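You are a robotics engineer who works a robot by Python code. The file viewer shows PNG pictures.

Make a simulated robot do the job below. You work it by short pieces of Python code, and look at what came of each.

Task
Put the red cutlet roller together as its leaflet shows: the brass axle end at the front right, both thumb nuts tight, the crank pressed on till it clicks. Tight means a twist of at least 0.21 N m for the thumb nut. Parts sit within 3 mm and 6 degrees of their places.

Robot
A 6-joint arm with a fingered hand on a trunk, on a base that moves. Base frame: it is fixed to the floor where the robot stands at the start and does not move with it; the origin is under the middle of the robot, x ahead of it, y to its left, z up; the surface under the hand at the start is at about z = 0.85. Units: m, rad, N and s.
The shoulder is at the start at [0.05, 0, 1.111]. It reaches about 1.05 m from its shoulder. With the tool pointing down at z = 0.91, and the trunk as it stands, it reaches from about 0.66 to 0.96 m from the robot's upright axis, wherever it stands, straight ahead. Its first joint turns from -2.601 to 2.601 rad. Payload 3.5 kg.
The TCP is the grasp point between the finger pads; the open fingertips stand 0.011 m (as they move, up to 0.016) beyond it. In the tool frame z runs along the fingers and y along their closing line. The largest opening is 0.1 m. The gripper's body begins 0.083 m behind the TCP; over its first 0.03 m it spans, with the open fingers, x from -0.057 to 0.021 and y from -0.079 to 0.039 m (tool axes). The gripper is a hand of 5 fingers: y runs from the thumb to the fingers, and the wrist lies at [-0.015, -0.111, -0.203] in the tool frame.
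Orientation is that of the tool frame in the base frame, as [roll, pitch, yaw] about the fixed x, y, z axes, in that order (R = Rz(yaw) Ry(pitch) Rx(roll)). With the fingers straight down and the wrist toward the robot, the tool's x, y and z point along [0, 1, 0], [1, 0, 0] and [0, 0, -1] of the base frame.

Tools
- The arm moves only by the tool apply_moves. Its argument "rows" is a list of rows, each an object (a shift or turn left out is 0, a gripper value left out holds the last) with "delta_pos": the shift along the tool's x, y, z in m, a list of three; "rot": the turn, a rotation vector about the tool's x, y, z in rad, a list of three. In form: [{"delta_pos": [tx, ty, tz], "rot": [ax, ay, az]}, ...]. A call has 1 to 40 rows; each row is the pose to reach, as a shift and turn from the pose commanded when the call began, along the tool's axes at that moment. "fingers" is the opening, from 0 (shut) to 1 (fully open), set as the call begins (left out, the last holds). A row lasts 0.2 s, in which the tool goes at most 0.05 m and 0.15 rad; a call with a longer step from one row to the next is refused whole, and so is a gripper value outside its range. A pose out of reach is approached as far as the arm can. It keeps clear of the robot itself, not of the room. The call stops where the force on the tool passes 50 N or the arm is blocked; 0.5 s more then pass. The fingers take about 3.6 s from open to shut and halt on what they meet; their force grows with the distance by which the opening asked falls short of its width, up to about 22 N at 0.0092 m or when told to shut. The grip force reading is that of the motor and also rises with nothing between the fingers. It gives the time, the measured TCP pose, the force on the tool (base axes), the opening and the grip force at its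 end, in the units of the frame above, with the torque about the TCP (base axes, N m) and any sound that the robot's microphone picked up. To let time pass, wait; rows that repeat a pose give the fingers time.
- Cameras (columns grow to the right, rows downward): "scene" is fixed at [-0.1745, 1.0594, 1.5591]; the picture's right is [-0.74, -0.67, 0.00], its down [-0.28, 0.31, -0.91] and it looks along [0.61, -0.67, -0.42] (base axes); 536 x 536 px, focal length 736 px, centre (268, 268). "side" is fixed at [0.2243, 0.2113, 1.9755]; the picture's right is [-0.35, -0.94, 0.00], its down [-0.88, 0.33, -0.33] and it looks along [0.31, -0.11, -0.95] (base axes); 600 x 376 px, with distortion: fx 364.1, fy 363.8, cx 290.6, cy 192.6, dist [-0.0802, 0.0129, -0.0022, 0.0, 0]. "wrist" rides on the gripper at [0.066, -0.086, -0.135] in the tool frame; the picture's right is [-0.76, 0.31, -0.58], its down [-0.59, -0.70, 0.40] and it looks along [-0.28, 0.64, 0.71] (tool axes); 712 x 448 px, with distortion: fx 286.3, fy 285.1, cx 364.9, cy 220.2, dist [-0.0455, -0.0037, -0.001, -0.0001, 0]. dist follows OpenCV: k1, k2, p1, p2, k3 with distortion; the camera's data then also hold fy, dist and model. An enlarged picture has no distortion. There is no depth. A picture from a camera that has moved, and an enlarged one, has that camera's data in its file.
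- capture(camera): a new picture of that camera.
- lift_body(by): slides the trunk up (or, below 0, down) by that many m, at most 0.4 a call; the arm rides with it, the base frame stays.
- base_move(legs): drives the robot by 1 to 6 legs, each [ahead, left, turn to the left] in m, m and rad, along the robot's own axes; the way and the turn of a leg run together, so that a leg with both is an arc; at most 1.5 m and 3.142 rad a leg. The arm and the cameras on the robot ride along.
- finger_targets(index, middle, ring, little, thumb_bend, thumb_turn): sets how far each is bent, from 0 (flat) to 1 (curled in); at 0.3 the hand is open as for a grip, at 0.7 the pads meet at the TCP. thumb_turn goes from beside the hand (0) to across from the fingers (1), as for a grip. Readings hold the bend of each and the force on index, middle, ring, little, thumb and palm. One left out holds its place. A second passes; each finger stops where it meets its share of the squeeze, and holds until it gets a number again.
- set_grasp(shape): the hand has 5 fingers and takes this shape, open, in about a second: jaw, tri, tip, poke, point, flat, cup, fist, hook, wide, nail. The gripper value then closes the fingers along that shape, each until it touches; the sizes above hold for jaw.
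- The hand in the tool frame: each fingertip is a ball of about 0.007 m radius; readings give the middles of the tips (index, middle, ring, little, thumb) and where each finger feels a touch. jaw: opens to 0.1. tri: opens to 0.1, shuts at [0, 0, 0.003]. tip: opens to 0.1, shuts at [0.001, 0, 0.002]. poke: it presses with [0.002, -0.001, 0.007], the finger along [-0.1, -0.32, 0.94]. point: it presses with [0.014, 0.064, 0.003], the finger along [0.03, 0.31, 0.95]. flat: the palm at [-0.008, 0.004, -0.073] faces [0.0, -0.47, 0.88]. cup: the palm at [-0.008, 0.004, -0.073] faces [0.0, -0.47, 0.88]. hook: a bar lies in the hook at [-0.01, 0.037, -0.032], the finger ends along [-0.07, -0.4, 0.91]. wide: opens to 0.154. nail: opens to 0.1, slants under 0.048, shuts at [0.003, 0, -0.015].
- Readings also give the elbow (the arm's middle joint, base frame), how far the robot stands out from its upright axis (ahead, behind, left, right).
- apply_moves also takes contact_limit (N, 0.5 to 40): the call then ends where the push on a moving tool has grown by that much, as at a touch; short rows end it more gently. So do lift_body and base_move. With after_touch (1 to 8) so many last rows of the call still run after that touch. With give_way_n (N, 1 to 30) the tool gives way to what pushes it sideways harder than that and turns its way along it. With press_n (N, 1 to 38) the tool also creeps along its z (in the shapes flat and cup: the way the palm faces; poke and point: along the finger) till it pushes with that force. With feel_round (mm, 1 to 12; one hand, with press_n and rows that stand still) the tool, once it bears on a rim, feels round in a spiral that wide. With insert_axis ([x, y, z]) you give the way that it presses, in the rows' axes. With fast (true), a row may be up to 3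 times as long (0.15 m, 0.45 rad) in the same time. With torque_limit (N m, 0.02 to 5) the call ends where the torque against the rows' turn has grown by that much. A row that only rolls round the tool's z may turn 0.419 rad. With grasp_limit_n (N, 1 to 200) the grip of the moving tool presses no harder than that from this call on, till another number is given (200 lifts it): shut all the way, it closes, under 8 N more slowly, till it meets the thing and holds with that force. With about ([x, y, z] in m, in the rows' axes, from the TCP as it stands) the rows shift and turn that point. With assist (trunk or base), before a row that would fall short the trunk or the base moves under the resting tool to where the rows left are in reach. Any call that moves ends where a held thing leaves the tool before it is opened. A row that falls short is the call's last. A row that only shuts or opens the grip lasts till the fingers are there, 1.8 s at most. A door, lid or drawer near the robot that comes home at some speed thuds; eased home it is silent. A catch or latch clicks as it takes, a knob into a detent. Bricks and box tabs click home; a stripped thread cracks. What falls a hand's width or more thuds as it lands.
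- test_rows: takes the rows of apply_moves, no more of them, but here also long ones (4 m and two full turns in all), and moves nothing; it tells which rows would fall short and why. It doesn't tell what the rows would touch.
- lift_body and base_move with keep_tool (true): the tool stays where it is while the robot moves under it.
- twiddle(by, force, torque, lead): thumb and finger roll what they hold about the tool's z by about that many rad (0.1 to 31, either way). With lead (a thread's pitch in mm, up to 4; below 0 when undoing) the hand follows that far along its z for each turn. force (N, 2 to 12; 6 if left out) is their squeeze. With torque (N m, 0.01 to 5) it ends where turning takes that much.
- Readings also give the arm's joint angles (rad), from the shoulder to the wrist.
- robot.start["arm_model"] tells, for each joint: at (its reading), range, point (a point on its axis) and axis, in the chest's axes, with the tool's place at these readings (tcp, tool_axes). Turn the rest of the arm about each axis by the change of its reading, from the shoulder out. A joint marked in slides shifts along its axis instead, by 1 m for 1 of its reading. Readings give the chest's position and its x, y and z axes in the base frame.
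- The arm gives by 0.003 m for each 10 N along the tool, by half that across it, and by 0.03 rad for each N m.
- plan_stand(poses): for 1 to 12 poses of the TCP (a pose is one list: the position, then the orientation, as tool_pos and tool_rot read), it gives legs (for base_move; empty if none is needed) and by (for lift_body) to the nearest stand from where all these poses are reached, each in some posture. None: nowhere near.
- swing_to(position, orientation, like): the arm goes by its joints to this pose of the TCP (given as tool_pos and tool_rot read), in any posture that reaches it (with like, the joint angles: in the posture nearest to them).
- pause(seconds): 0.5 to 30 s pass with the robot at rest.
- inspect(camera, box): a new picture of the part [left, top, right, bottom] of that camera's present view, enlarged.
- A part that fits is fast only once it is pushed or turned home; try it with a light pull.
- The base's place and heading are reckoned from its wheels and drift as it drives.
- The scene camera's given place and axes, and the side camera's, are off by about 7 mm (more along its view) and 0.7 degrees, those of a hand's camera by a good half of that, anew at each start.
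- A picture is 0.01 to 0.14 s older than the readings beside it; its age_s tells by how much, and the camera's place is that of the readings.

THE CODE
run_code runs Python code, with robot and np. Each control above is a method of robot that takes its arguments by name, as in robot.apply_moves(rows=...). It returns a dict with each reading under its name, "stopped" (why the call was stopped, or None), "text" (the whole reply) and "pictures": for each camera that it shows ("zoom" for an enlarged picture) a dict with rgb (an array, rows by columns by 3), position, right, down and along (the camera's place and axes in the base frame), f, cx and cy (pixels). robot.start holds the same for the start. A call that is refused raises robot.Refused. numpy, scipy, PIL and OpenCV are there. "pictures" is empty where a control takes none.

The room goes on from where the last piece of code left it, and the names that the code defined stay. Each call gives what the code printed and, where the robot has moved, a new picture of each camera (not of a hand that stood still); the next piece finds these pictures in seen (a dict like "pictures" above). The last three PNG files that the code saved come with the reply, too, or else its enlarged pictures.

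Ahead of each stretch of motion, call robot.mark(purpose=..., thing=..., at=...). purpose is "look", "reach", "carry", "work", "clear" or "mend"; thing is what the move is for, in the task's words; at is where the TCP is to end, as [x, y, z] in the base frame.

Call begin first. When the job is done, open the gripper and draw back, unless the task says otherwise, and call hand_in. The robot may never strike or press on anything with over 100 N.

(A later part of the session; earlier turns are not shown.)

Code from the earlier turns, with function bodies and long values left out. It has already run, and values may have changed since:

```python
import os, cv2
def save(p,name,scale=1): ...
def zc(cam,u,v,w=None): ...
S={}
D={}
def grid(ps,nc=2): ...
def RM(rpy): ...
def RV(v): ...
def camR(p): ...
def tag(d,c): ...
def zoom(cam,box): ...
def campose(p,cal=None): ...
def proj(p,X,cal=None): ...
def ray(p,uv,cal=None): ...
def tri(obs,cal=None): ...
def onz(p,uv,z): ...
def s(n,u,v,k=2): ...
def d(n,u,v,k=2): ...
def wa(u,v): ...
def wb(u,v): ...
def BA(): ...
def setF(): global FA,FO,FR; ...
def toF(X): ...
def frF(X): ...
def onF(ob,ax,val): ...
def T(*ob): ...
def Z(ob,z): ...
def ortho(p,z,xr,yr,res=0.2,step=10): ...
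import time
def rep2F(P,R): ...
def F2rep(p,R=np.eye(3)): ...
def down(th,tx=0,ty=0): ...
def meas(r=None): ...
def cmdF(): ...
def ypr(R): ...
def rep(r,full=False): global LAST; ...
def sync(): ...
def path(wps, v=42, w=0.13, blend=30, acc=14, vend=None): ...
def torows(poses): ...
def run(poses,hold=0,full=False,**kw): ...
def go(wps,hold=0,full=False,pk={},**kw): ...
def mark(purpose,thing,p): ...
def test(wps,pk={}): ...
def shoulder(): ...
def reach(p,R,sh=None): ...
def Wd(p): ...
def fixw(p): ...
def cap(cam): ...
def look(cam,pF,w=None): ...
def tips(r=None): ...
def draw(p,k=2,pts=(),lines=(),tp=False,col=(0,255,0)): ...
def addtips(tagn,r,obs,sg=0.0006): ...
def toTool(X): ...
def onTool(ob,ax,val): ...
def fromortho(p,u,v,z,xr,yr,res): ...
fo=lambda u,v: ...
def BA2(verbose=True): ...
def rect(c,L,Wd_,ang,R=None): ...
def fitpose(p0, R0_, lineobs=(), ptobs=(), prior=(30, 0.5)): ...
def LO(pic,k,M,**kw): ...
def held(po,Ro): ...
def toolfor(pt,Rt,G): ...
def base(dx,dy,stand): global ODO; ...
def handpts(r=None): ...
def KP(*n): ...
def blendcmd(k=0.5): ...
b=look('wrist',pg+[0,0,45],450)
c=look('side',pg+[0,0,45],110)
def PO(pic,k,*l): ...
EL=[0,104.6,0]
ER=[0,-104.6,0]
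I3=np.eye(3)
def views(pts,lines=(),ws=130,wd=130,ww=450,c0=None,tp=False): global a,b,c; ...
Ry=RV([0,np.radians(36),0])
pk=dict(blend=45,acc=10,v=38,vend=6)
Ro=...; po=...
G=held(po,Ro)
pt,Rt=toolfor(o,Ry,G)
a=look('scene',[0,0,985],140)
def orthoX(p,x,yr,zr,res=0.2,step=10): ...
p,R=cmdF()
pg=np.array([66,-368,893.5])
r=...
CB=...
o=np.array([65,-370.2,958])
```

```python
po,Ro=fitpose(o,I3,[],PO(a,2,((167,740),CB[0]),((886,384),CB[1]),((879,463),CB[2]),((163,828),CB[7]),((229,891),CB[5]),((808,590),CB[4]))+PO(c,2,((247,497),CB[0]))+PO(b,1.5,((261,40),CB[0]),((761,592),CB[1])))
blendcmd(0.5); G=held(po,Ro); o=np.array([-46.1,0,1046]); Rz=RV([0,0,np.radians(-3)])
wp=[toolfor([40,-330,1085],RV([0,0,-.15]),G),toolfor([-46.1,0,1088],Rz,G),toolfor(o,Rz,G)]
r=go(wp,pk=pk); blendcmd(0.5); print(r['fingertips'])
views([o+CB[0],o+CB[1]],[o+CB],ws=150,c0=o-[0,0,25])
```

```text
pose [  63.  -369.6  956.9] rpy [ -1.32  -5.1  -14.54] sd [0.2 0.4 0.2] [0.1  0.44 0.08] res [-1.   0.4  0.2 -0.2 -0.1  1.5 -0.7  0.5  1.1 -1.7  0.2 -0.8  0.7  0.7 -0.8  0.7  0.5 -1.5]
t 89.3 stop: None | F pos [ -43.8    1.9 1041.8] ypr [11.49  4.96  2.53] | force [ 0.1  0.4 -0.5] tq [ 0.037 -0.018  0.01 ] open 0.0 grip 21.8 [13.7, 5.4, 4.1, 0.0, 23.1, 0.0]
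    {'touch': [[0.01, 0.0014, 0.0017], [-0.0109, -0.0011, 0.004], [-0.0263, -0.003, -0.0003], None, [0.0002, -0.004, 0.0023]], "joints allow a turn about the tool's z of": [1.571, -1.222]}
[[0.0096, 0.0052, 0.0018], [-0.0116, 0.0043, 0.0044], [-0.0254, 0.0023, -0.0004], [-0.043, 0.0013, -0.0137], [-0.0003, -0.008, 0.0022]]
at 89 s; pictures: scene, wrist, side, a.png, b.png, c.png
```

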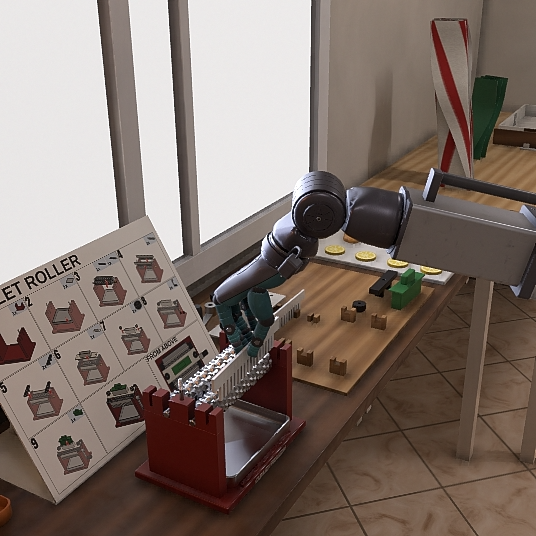

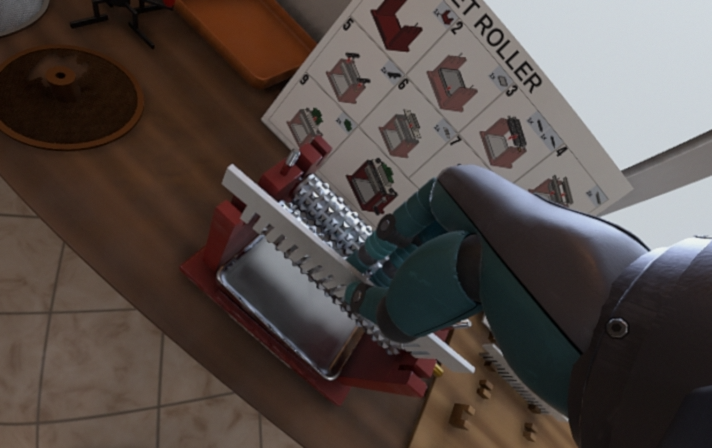

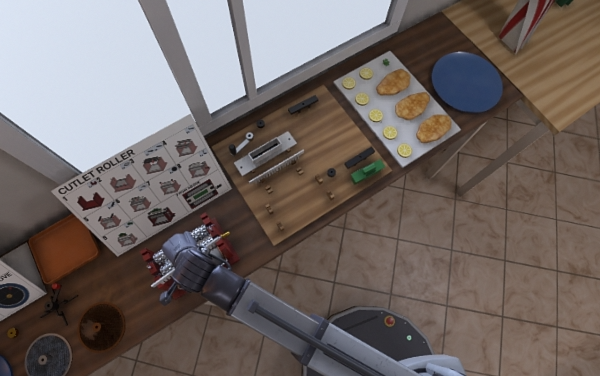

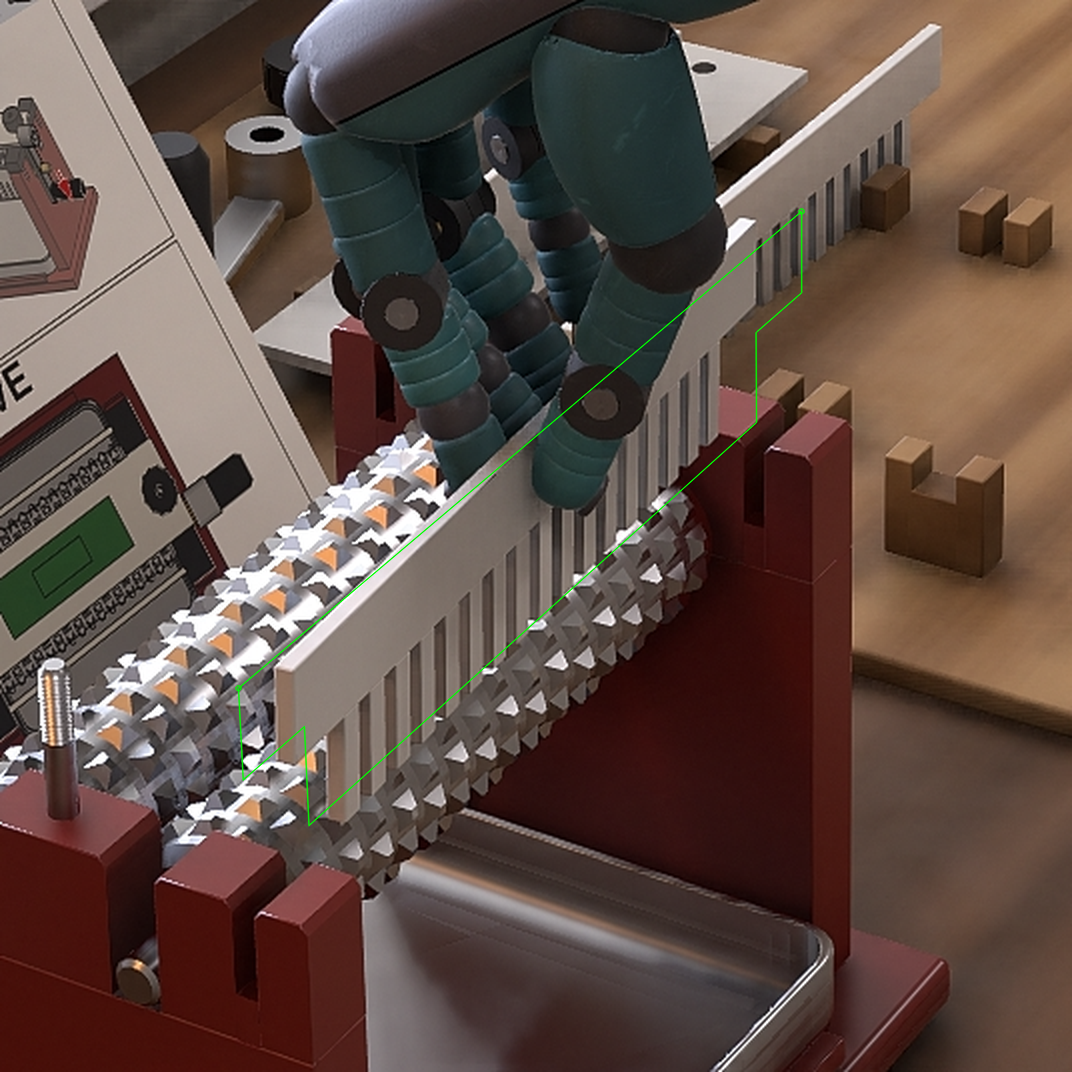

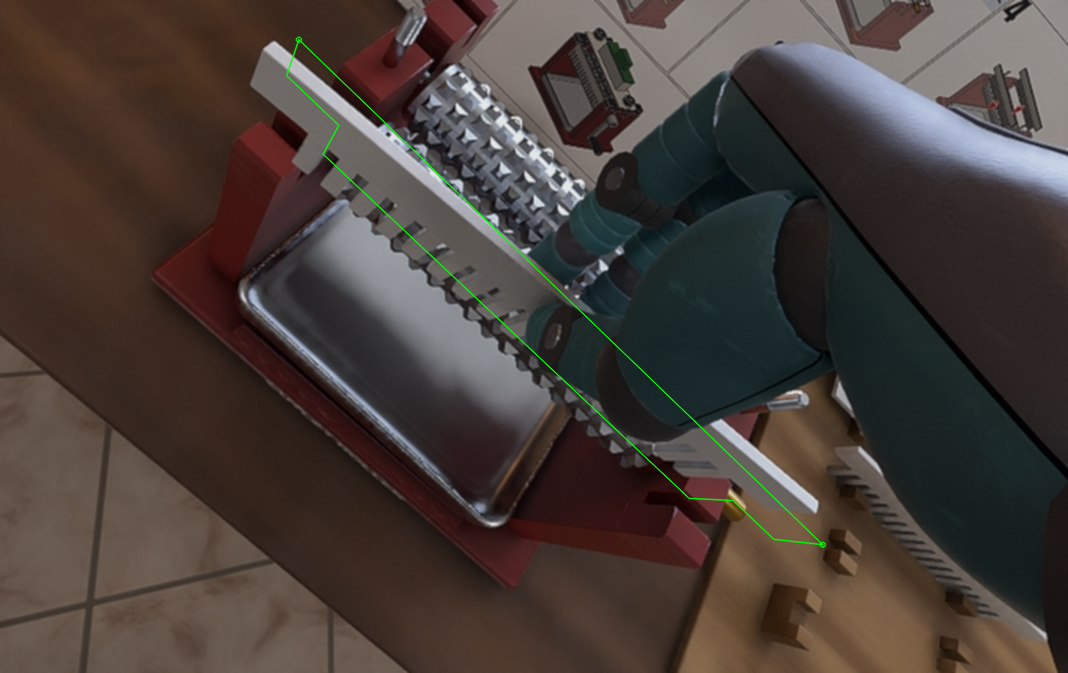

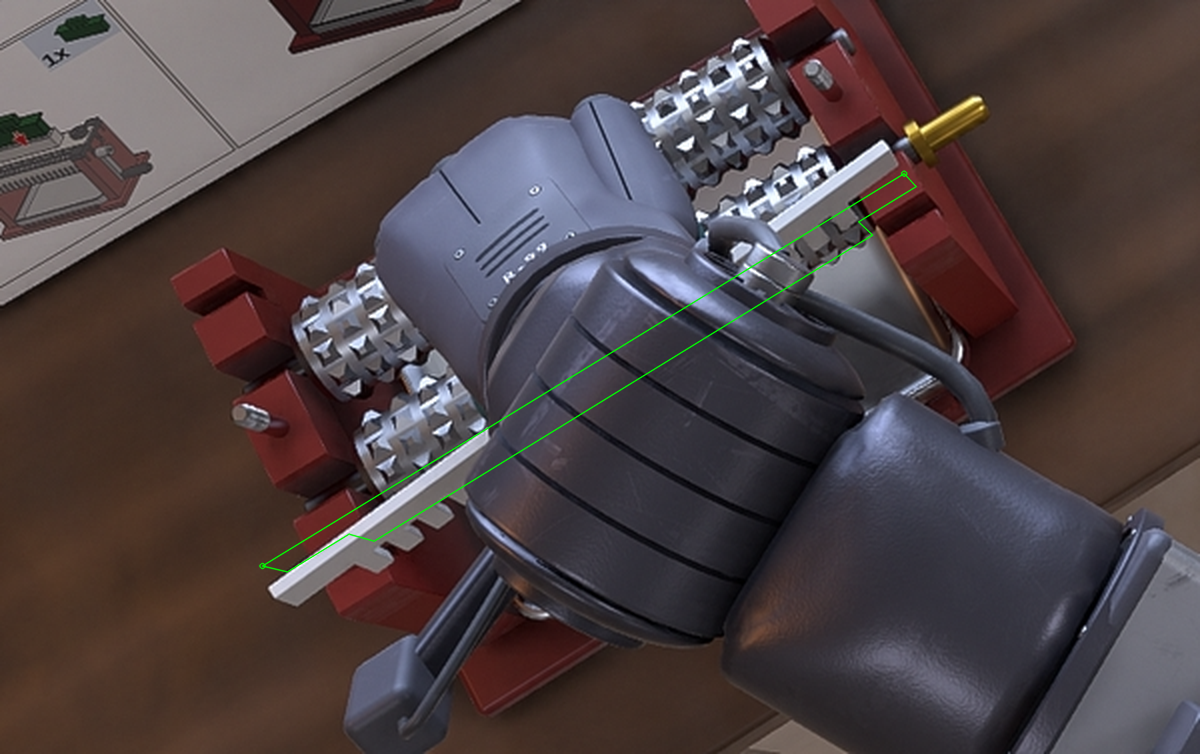

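```python
po,Ro=fitpose(o,I3,[],PO(a,2,((291,672),CB[0]),((756,222),CB[1]),((293,764),CB[7]),((343,822),CB[5]),((718,438),CB[4]))+PO(c,2,((274,597),CB[0]),((298,606),CB[7]),((887,149),CB[1]))+PO(b,1.5,((265,46),CB[0]),((815,514),CB[1]),((250,84),CB[7])))
G=held(po,Ro); o=np.array([-46.1,0,1021.5])
r=go([toolfor(o+[0,0,21],I3,G),toolfor(o,I3,G)],pk=dict(acc=5,v=12,w=.04,blend=3,vend=4)); print(r['fingertips'])
views([o+CB[0],o+CB[1]],[o+CB],ws=130,c0=o-[0,0,20])
```

```text
pose [ -46.5    0.3 1046.6] rpy [3.21 0.2  5.93] sd [0.2 0.2 0.2] [0.08 0.38 0.07] res [ 0.1 -0.1  0.2  1.   0.   1.7  1.4 -1.3 -0.7 -0.9 -0.6 -0.1 -1.7 -0.6  0.6  0.4  0.9  0.6  0.1 -0.7  1.   0.1]
t 91.1 stop: None | F pos [ -43.4    2.3 1018.1] ypr [ 5.53  4.9  -0.75] | force [-0.8  2.2  0. ] tq [ 0.029 -0.006  0.03 ] open 0.0 grip 22.3 [13.2, 5.1, 2.8, 0.0, 21.8, 0.0]
    {'touch': [[0.0072, 0.001, 0.0013], [-0.0101, -0.0012, 0.0034], [-0.0254, -0.004, -0.0009], None, [-0.0004, -0.0043, 0.0029]], "joints allow a turn about the tool's z of": [1.396, -1.396]}
[[0.0059, 0.0045, 0.0024], [-0.0111, 0.0032, 0.003], [-0.0269, -0.0006, -0.001], [-0.043, 0.0013, -0.0137], [-0.0007, -0.0076, 0.0028]]
at 91 s; pictures: scene, wrist, side, a.png, b.png, c.png
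```

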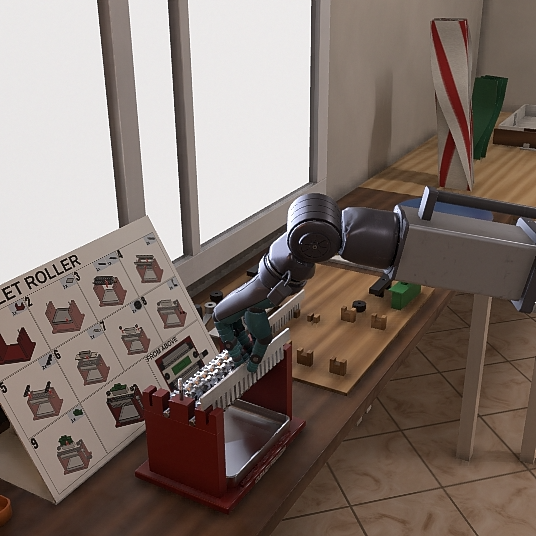

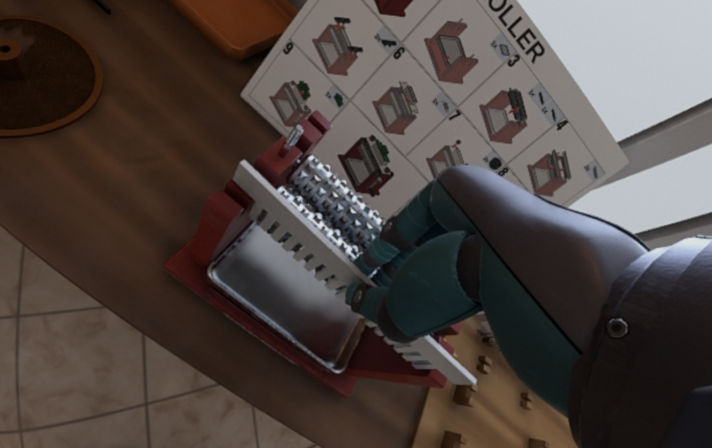

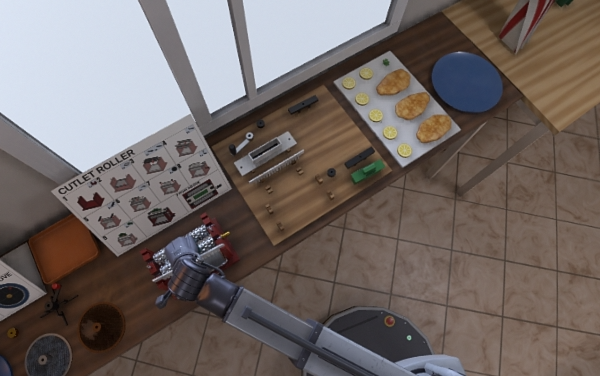

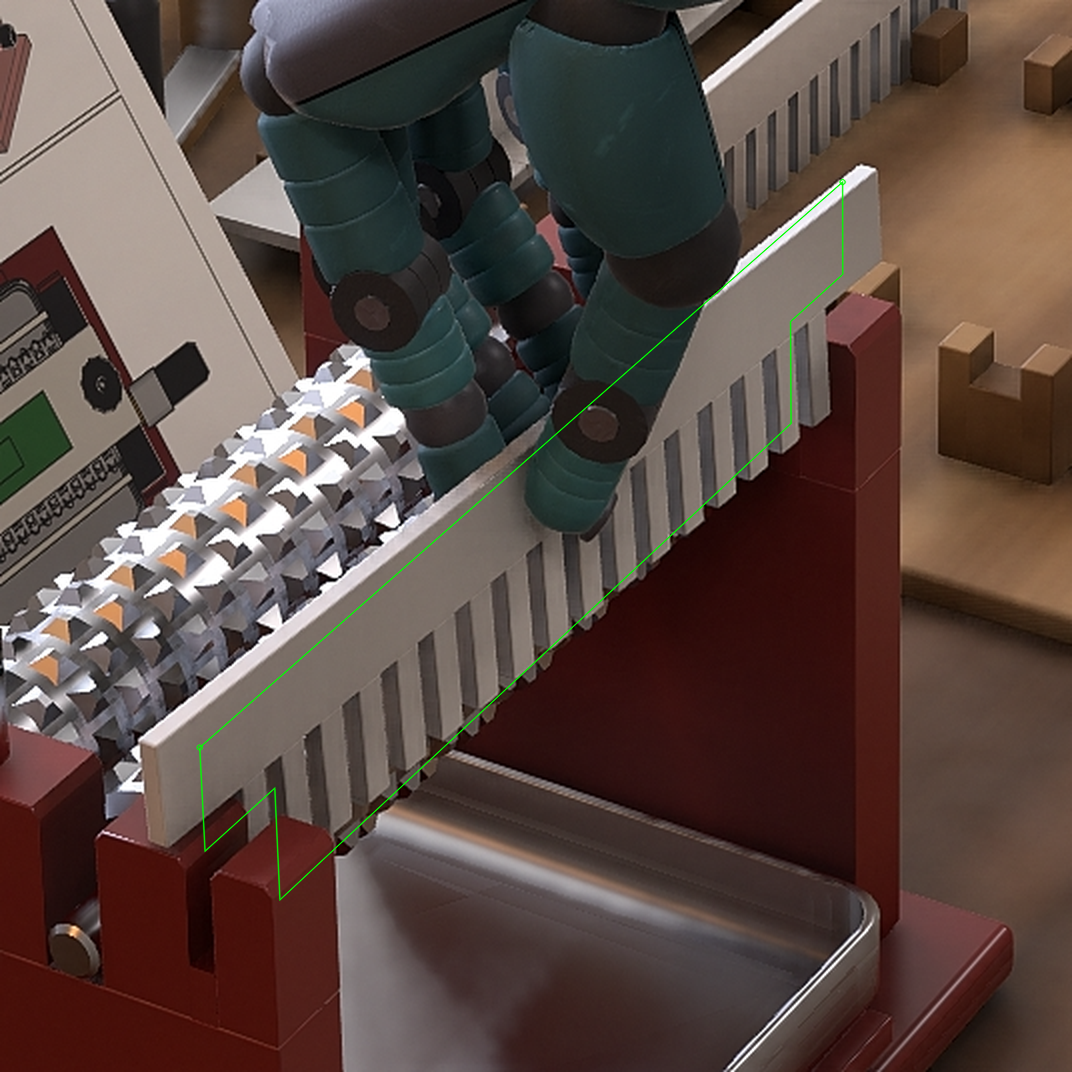

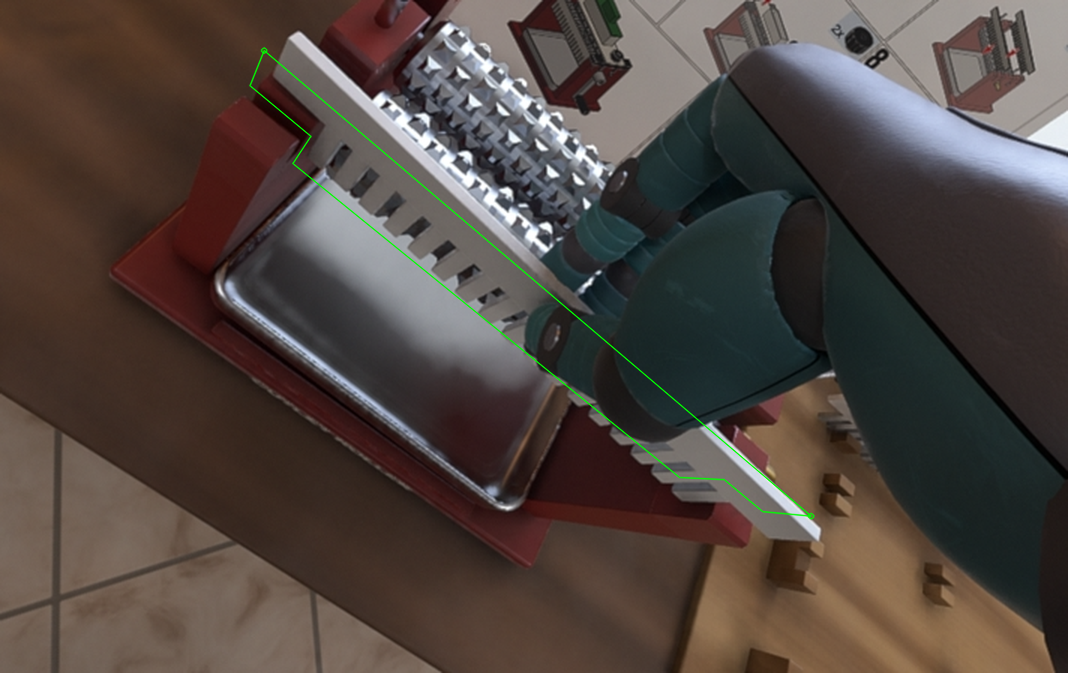

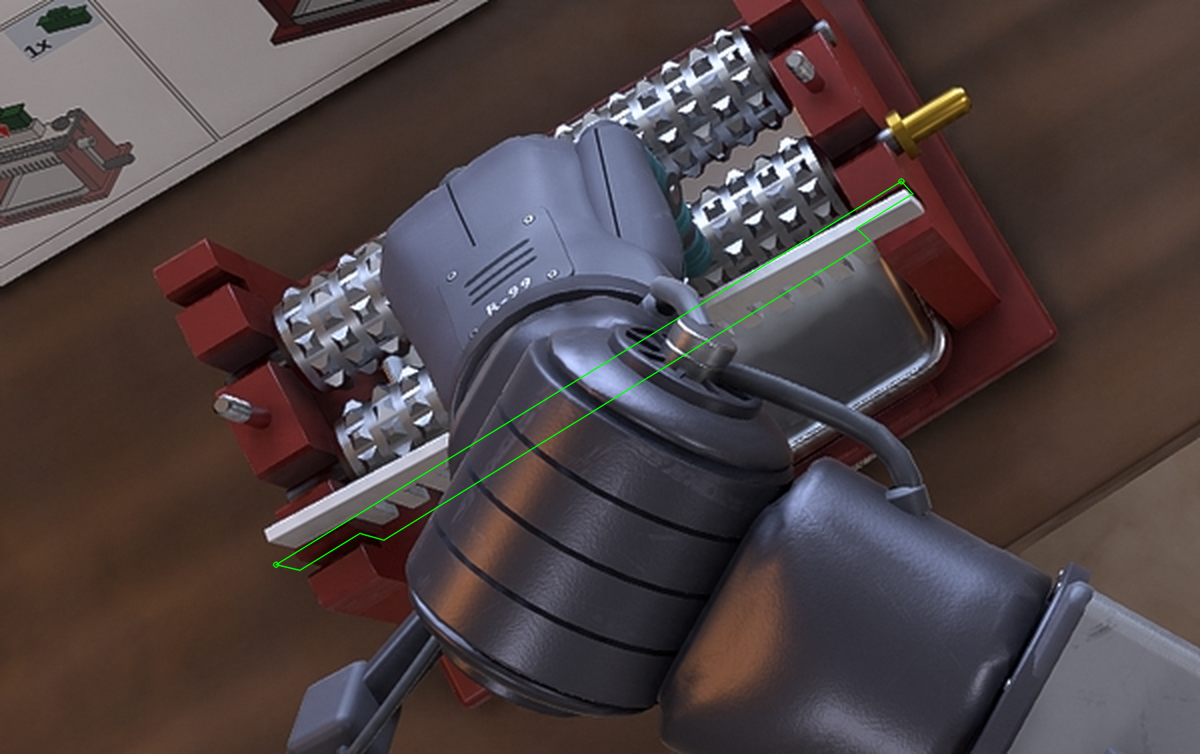

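```python
po,Ro=fitpose(o,I3,[],PO(a,2,((157,745),CB[0]),((877,170),CB[1]),((166,846),CB[7]),((829,415),CB[4]))+PO(c,2,((270,539),CB[0]),((296,547),CB[7]),((913,195),CB[1]),((925,211),CB[2]))+PO(b,1.5,((287,37),CB[0]),((817,541),CB[1])))
r=rep(robot.pause(seconds=0.5)); print(r['fingertips'],r['bend'])
a1=look('scene',o-[0,0,20],130); print(np.abs(a1['rgb'].astype(int)-a['rgb']).mean())
for i in range(2):
    time.sleep(0.3); q=robot.capture(camera='side'); print({k:v for k,v in q.items() if k!='pictures'})
save(draw(a1,2,lines=[po+CB@Ro.T]),'a.png')
```

```text
pose [ -45.1   -0.7 1022. ] rpy [-1.84  2.15 -4.4 ] sd [0.2 0.2 0.2] [0.08 0.46 0.07] res [-0.1 -0.4 -0.2  0.8  1.3  0.4 -0.2 -0.6 -0.3 -0.6 -0.1 -1.  -1.1  1.3 -0.  -0.1  0.5  0.3  0.2 -0.1]
t 91.6 stop: None | F pos [ -43.4    2.2 1018.2] ypr [ 5.53  4.9  -0.75] | force [ 0.2  2.  -0.1] tq [0.045 0.021 0.05 ] open 0.0 grip 21.5 [13.3, 5.0, 2.9, 0.0, 21.7, 0.0]
    {'mean force': [-0.79, 1.98, 0.13], 'touch': [[0.0073, 0.0006, 0.003], [-0.0094, -0.0012, 0.004], [-0.0258, -0.0036, -0.0005], None, [-0.0012, -0.0042, 0.0032]]}
[[0.0059, 0.0045, 0.0024], [-0.0111, 0.0032, 0.003], [-0.0269, -0.0006, -0.001], [-0.043, 0.0013, -0.0137], [-0.0007, -0.0076, 0.0028]] [0.71, 0.71, 0.73, 0.73, 0.7, 1.0]
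1.5767872391772482
{'stopped': None, 'text': 'taken', 'taken': ''}
{'stopped': None, 'text': 'taken', 'taken': ''}
at 92 s; pictures: scene, wrist, side, a.png
```

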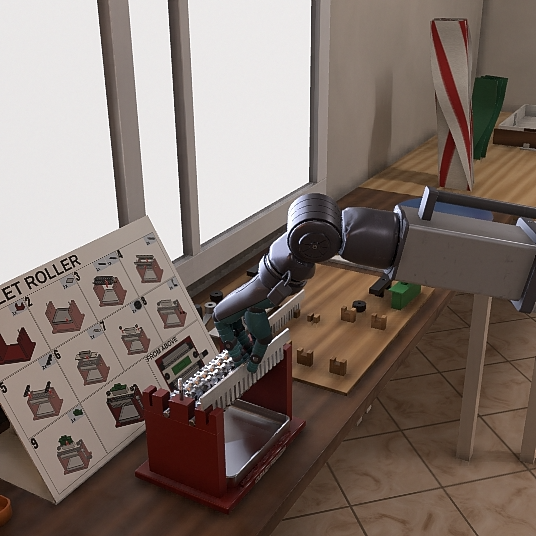

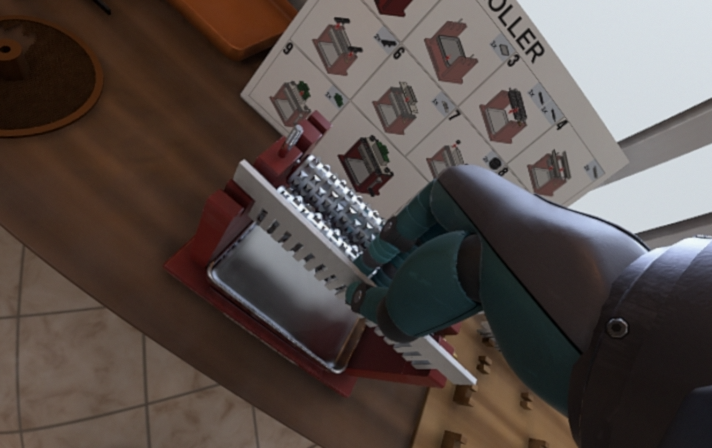

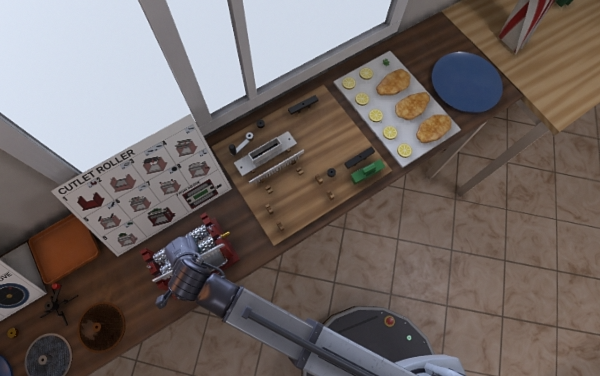

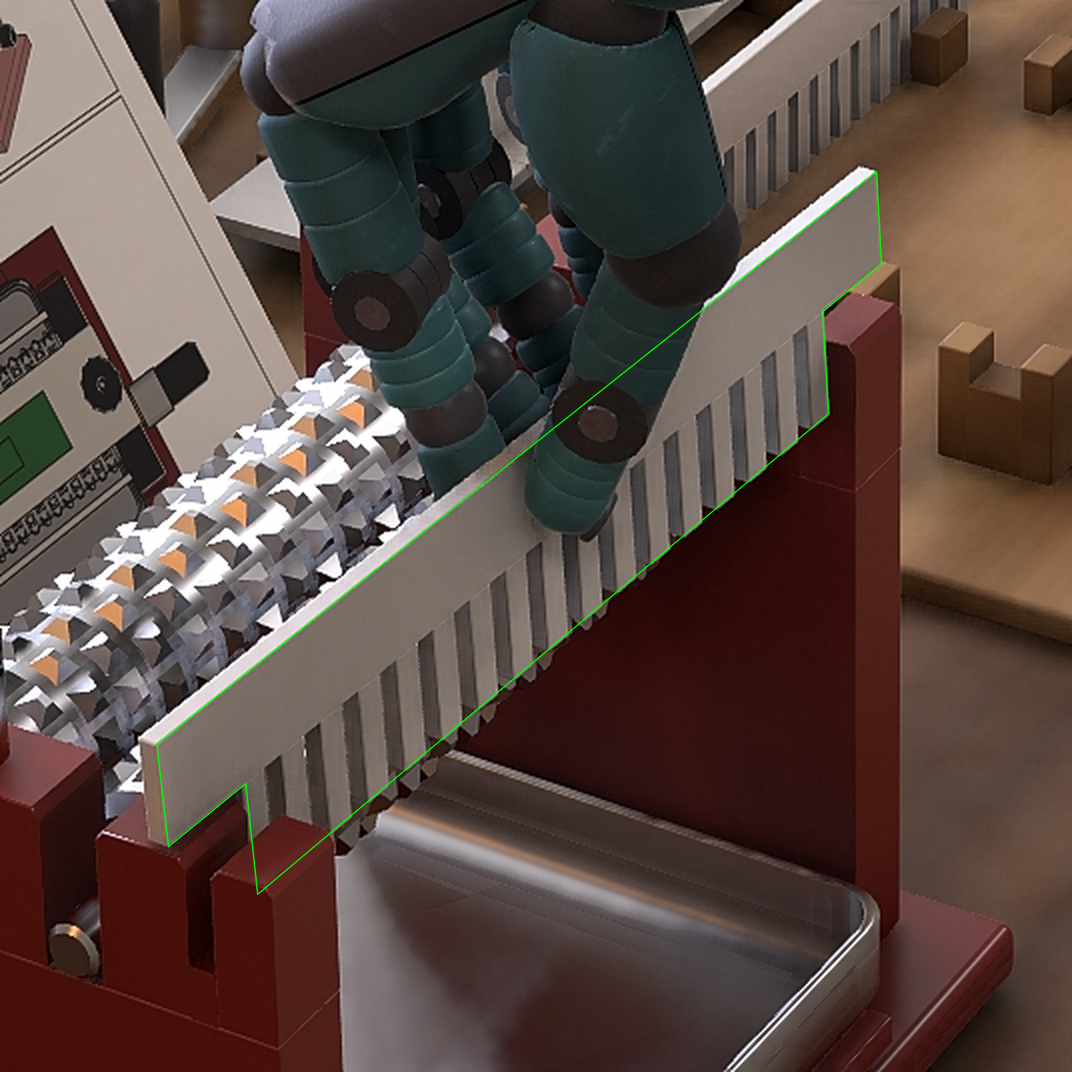

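```python
G=held(po,Ro); o=np.array([-46.1,0,1020.5])
r=go([toolfor(o+[0,.6,0],RV([0,.02,0]),G)],pk=dict(acc=5,v=12,w=.04,vend=4)); print(r['fingertips'])
views([o+CB[0],o+CB[1]],[o+CB],ws=130,c0=o-[0,0,20])
```

```text
t 92.9 stop: None | F pos [ -44.     1.2 1015.3] ypr [9.59 3.53 0.69] | force [ 0.4 -0.3 -0.2] tq [ 0.002  0.01  -0.02 ] open 0.0 grip 22.4 [13.3, 5.0, 2.7, 0.0, 21.0, 0.0]
    {'touch': [[0.0058, 0.002, 0.0023], [-0.0103, -0.0014, 0.0049], [-0.0262, -0.0044, -0.0015], None, [-0.0007, -0.0039, 0.0024]], "joints allow a turn about the tool's z of": [1.571, -1.222]}
[[0.0052, 0.0055, 0.002], [-0.0111, 0.0032, 0.003], [-0.0269, -0.0006, -0.001], [-0.043, 0.0013, -0.0137], [-0.0007, -0.0076, 0.0028]]
at 93 s; pictures: scene, wrist, side, a.png, b.png, c.png
```

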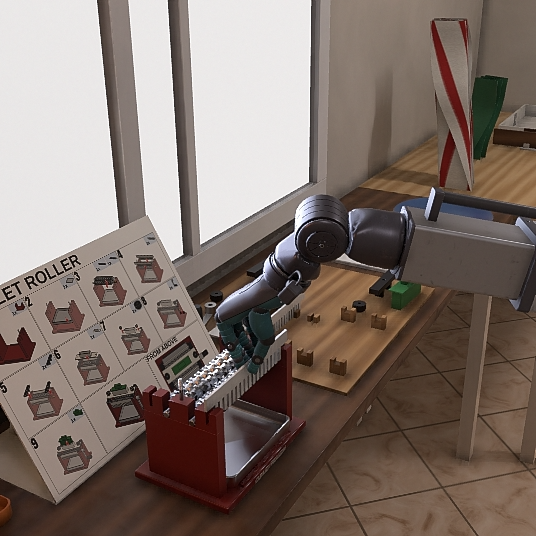

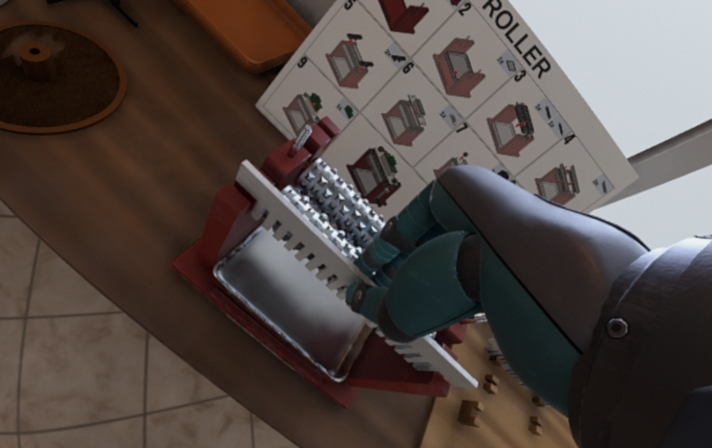

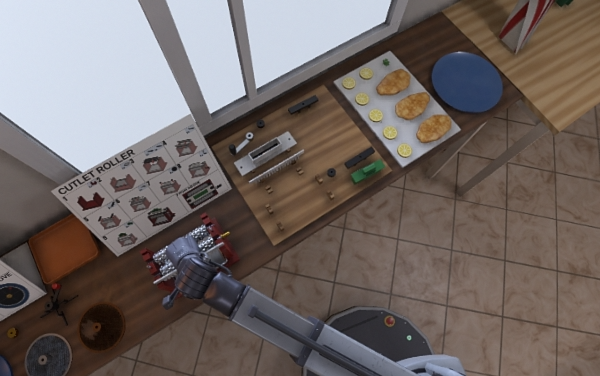

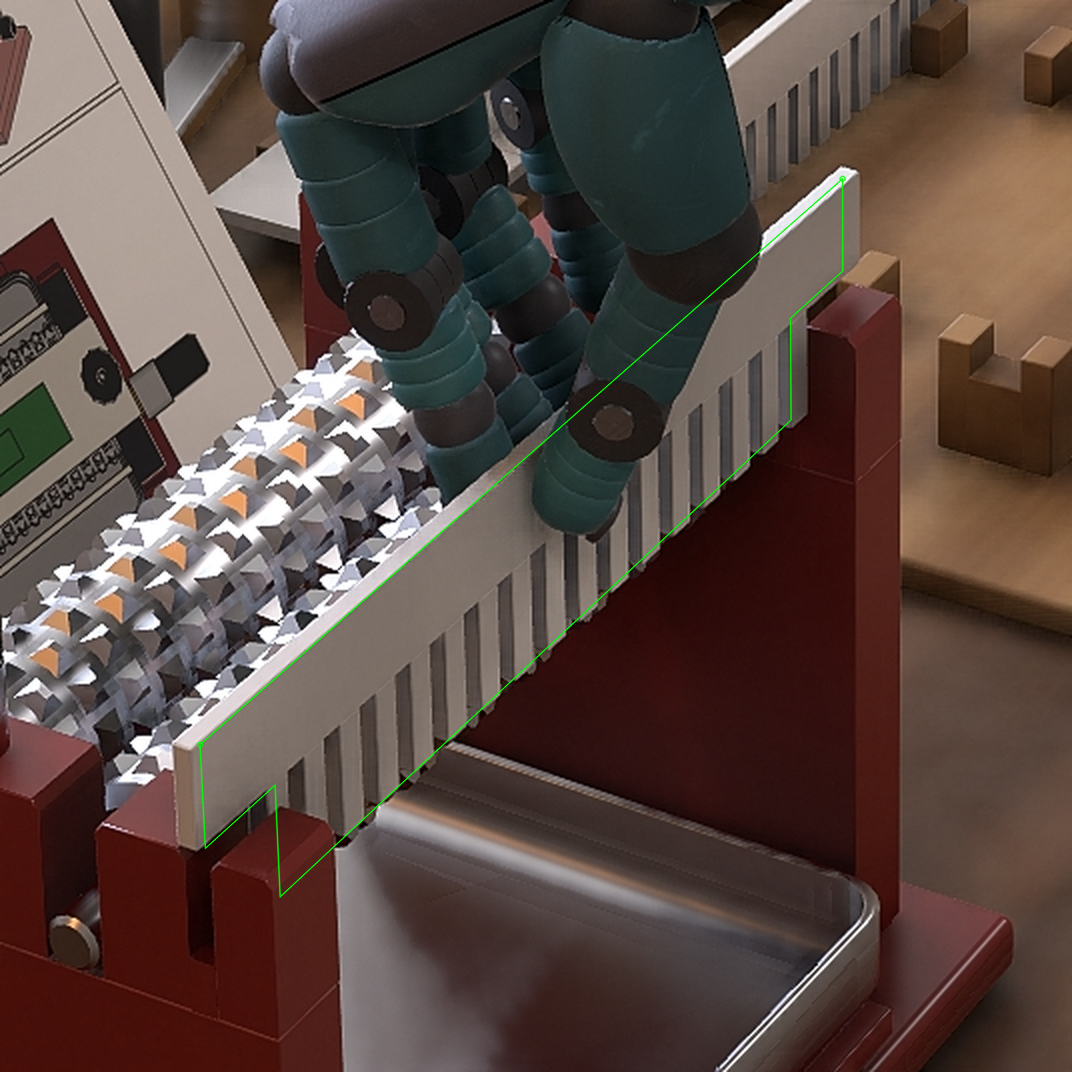

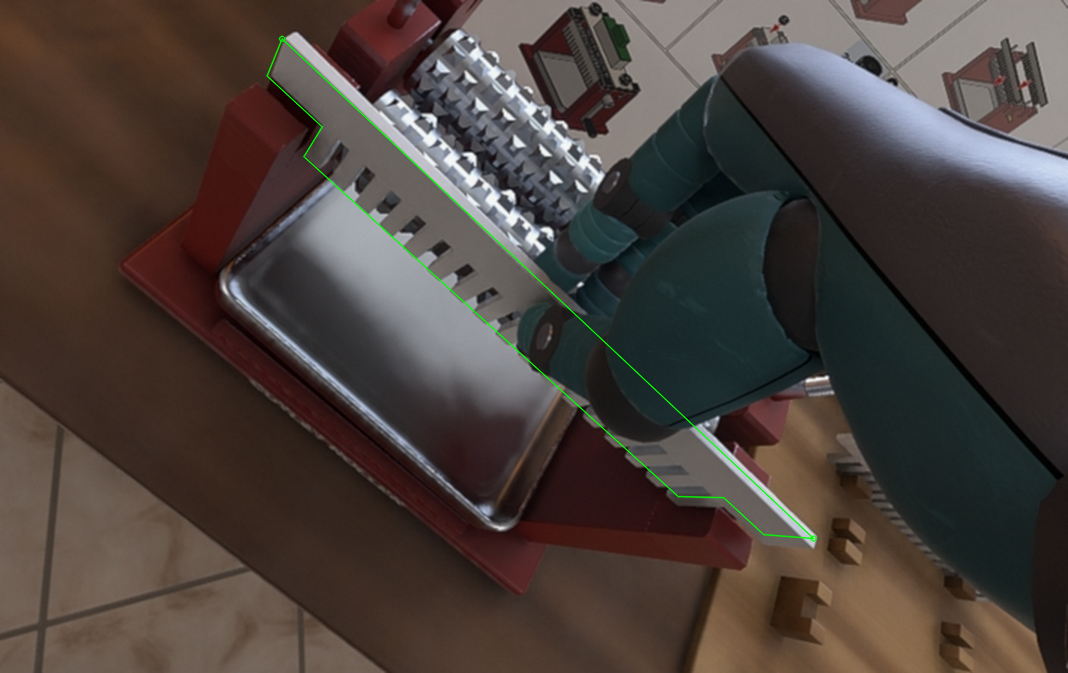

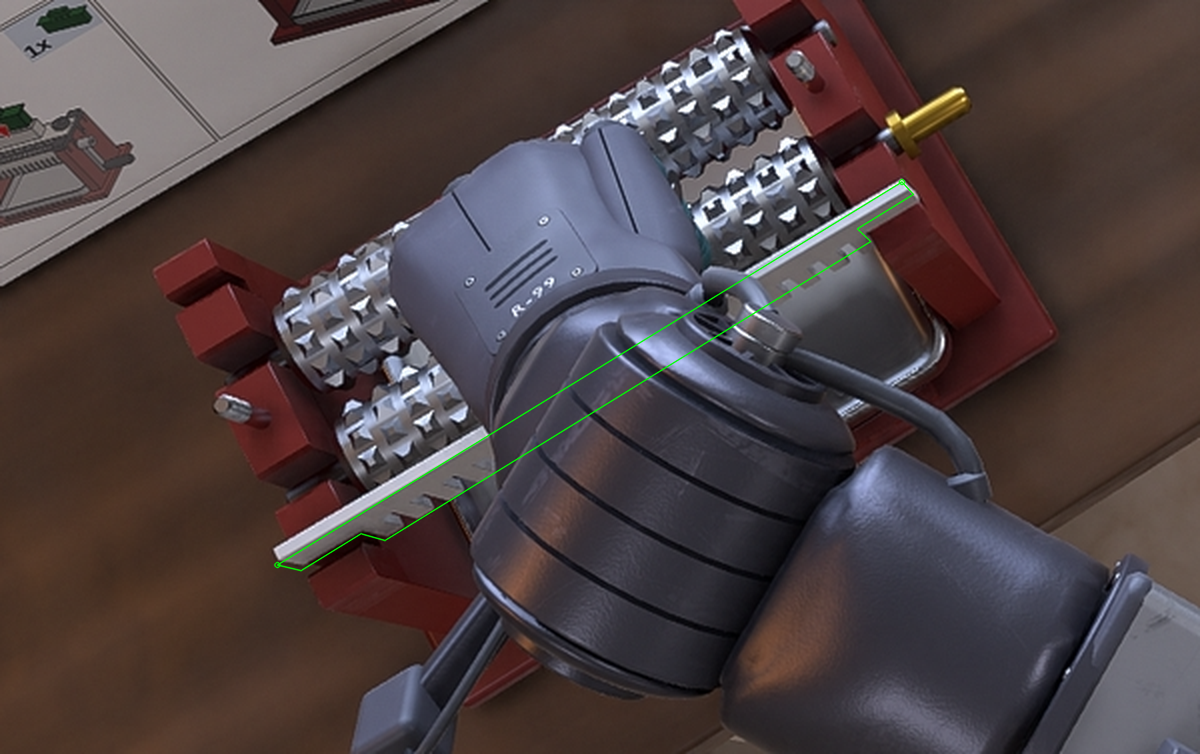

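```python
po,Ro=fitpose(o,I3,[],PO(a,2,((189,752),CB[0]),((859,171),CB[1]),((196,852),CB[7]),((807,415),CB[4]))+PO(c,2,((279,559),CB[0]),((907,187),CB[1]),((920,201),CB[2])))
G=held(po,Ro); o=np.array([-46.1,0,998.2]); pt,Rt=toolfor(o,I3,G)
ps=[toolfor([-46.1,0,z],I3,G) for z in [1020,1019.5,1017,1013,1008,1003,999,997.5]]
r=run(ps,contact_limit=3); print('seat at',pt)
views([o+CB[0],o+CB[1]],[o+CB],ws=130,c0=o-[0,0,10])
```

```text
pose [ -46.4   -0.5 1020.3] rpy [-1.15  0.17 -1.52] sd [0.2 0.2 0.2] [0.08 0.46 0.07] res [ 0.2 -0.5 -0.3  0.7  0.3  0.6  0.1 -0.8 -0.4 -0.8 -0.   0.8 -0.2 -0.3]
t 95.2 stop: stopped in row 8: the force on the tool changed by as much as was asked; the commanded pose now lies on the row's line, as far along as the tool got | F pos [-43.6   2.9 994.9] ypr [11.55  3.07  2.07] | force [-1.1  0.6  0.9] tq [-0.031 -0.003 -0.02 ] open 0.0 grip 22.4 [12.9, 6.6, 2.4, 0.1, 21.2, 0.0]
    {'touch': [[0.0064, 0.0022, 0.0025], [-0.0112, 0.0005, 0.0033], [-0.0254, -0.0054, -0.0011], None, [-0.0016, -0.0038, 0.0022]], "joints allow a turn about the tool's z of": [1.571, -1.222], 'stopped in row 8': "the force on the tool changed by as much as was asked; the commanded pose now lies on the row's line, as far along as the tool got"}
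seat at [-44.4022   3.8132 993.1022]
at 95 s; pictures: scene, wrist, side, a.png, b.png, c.png
```

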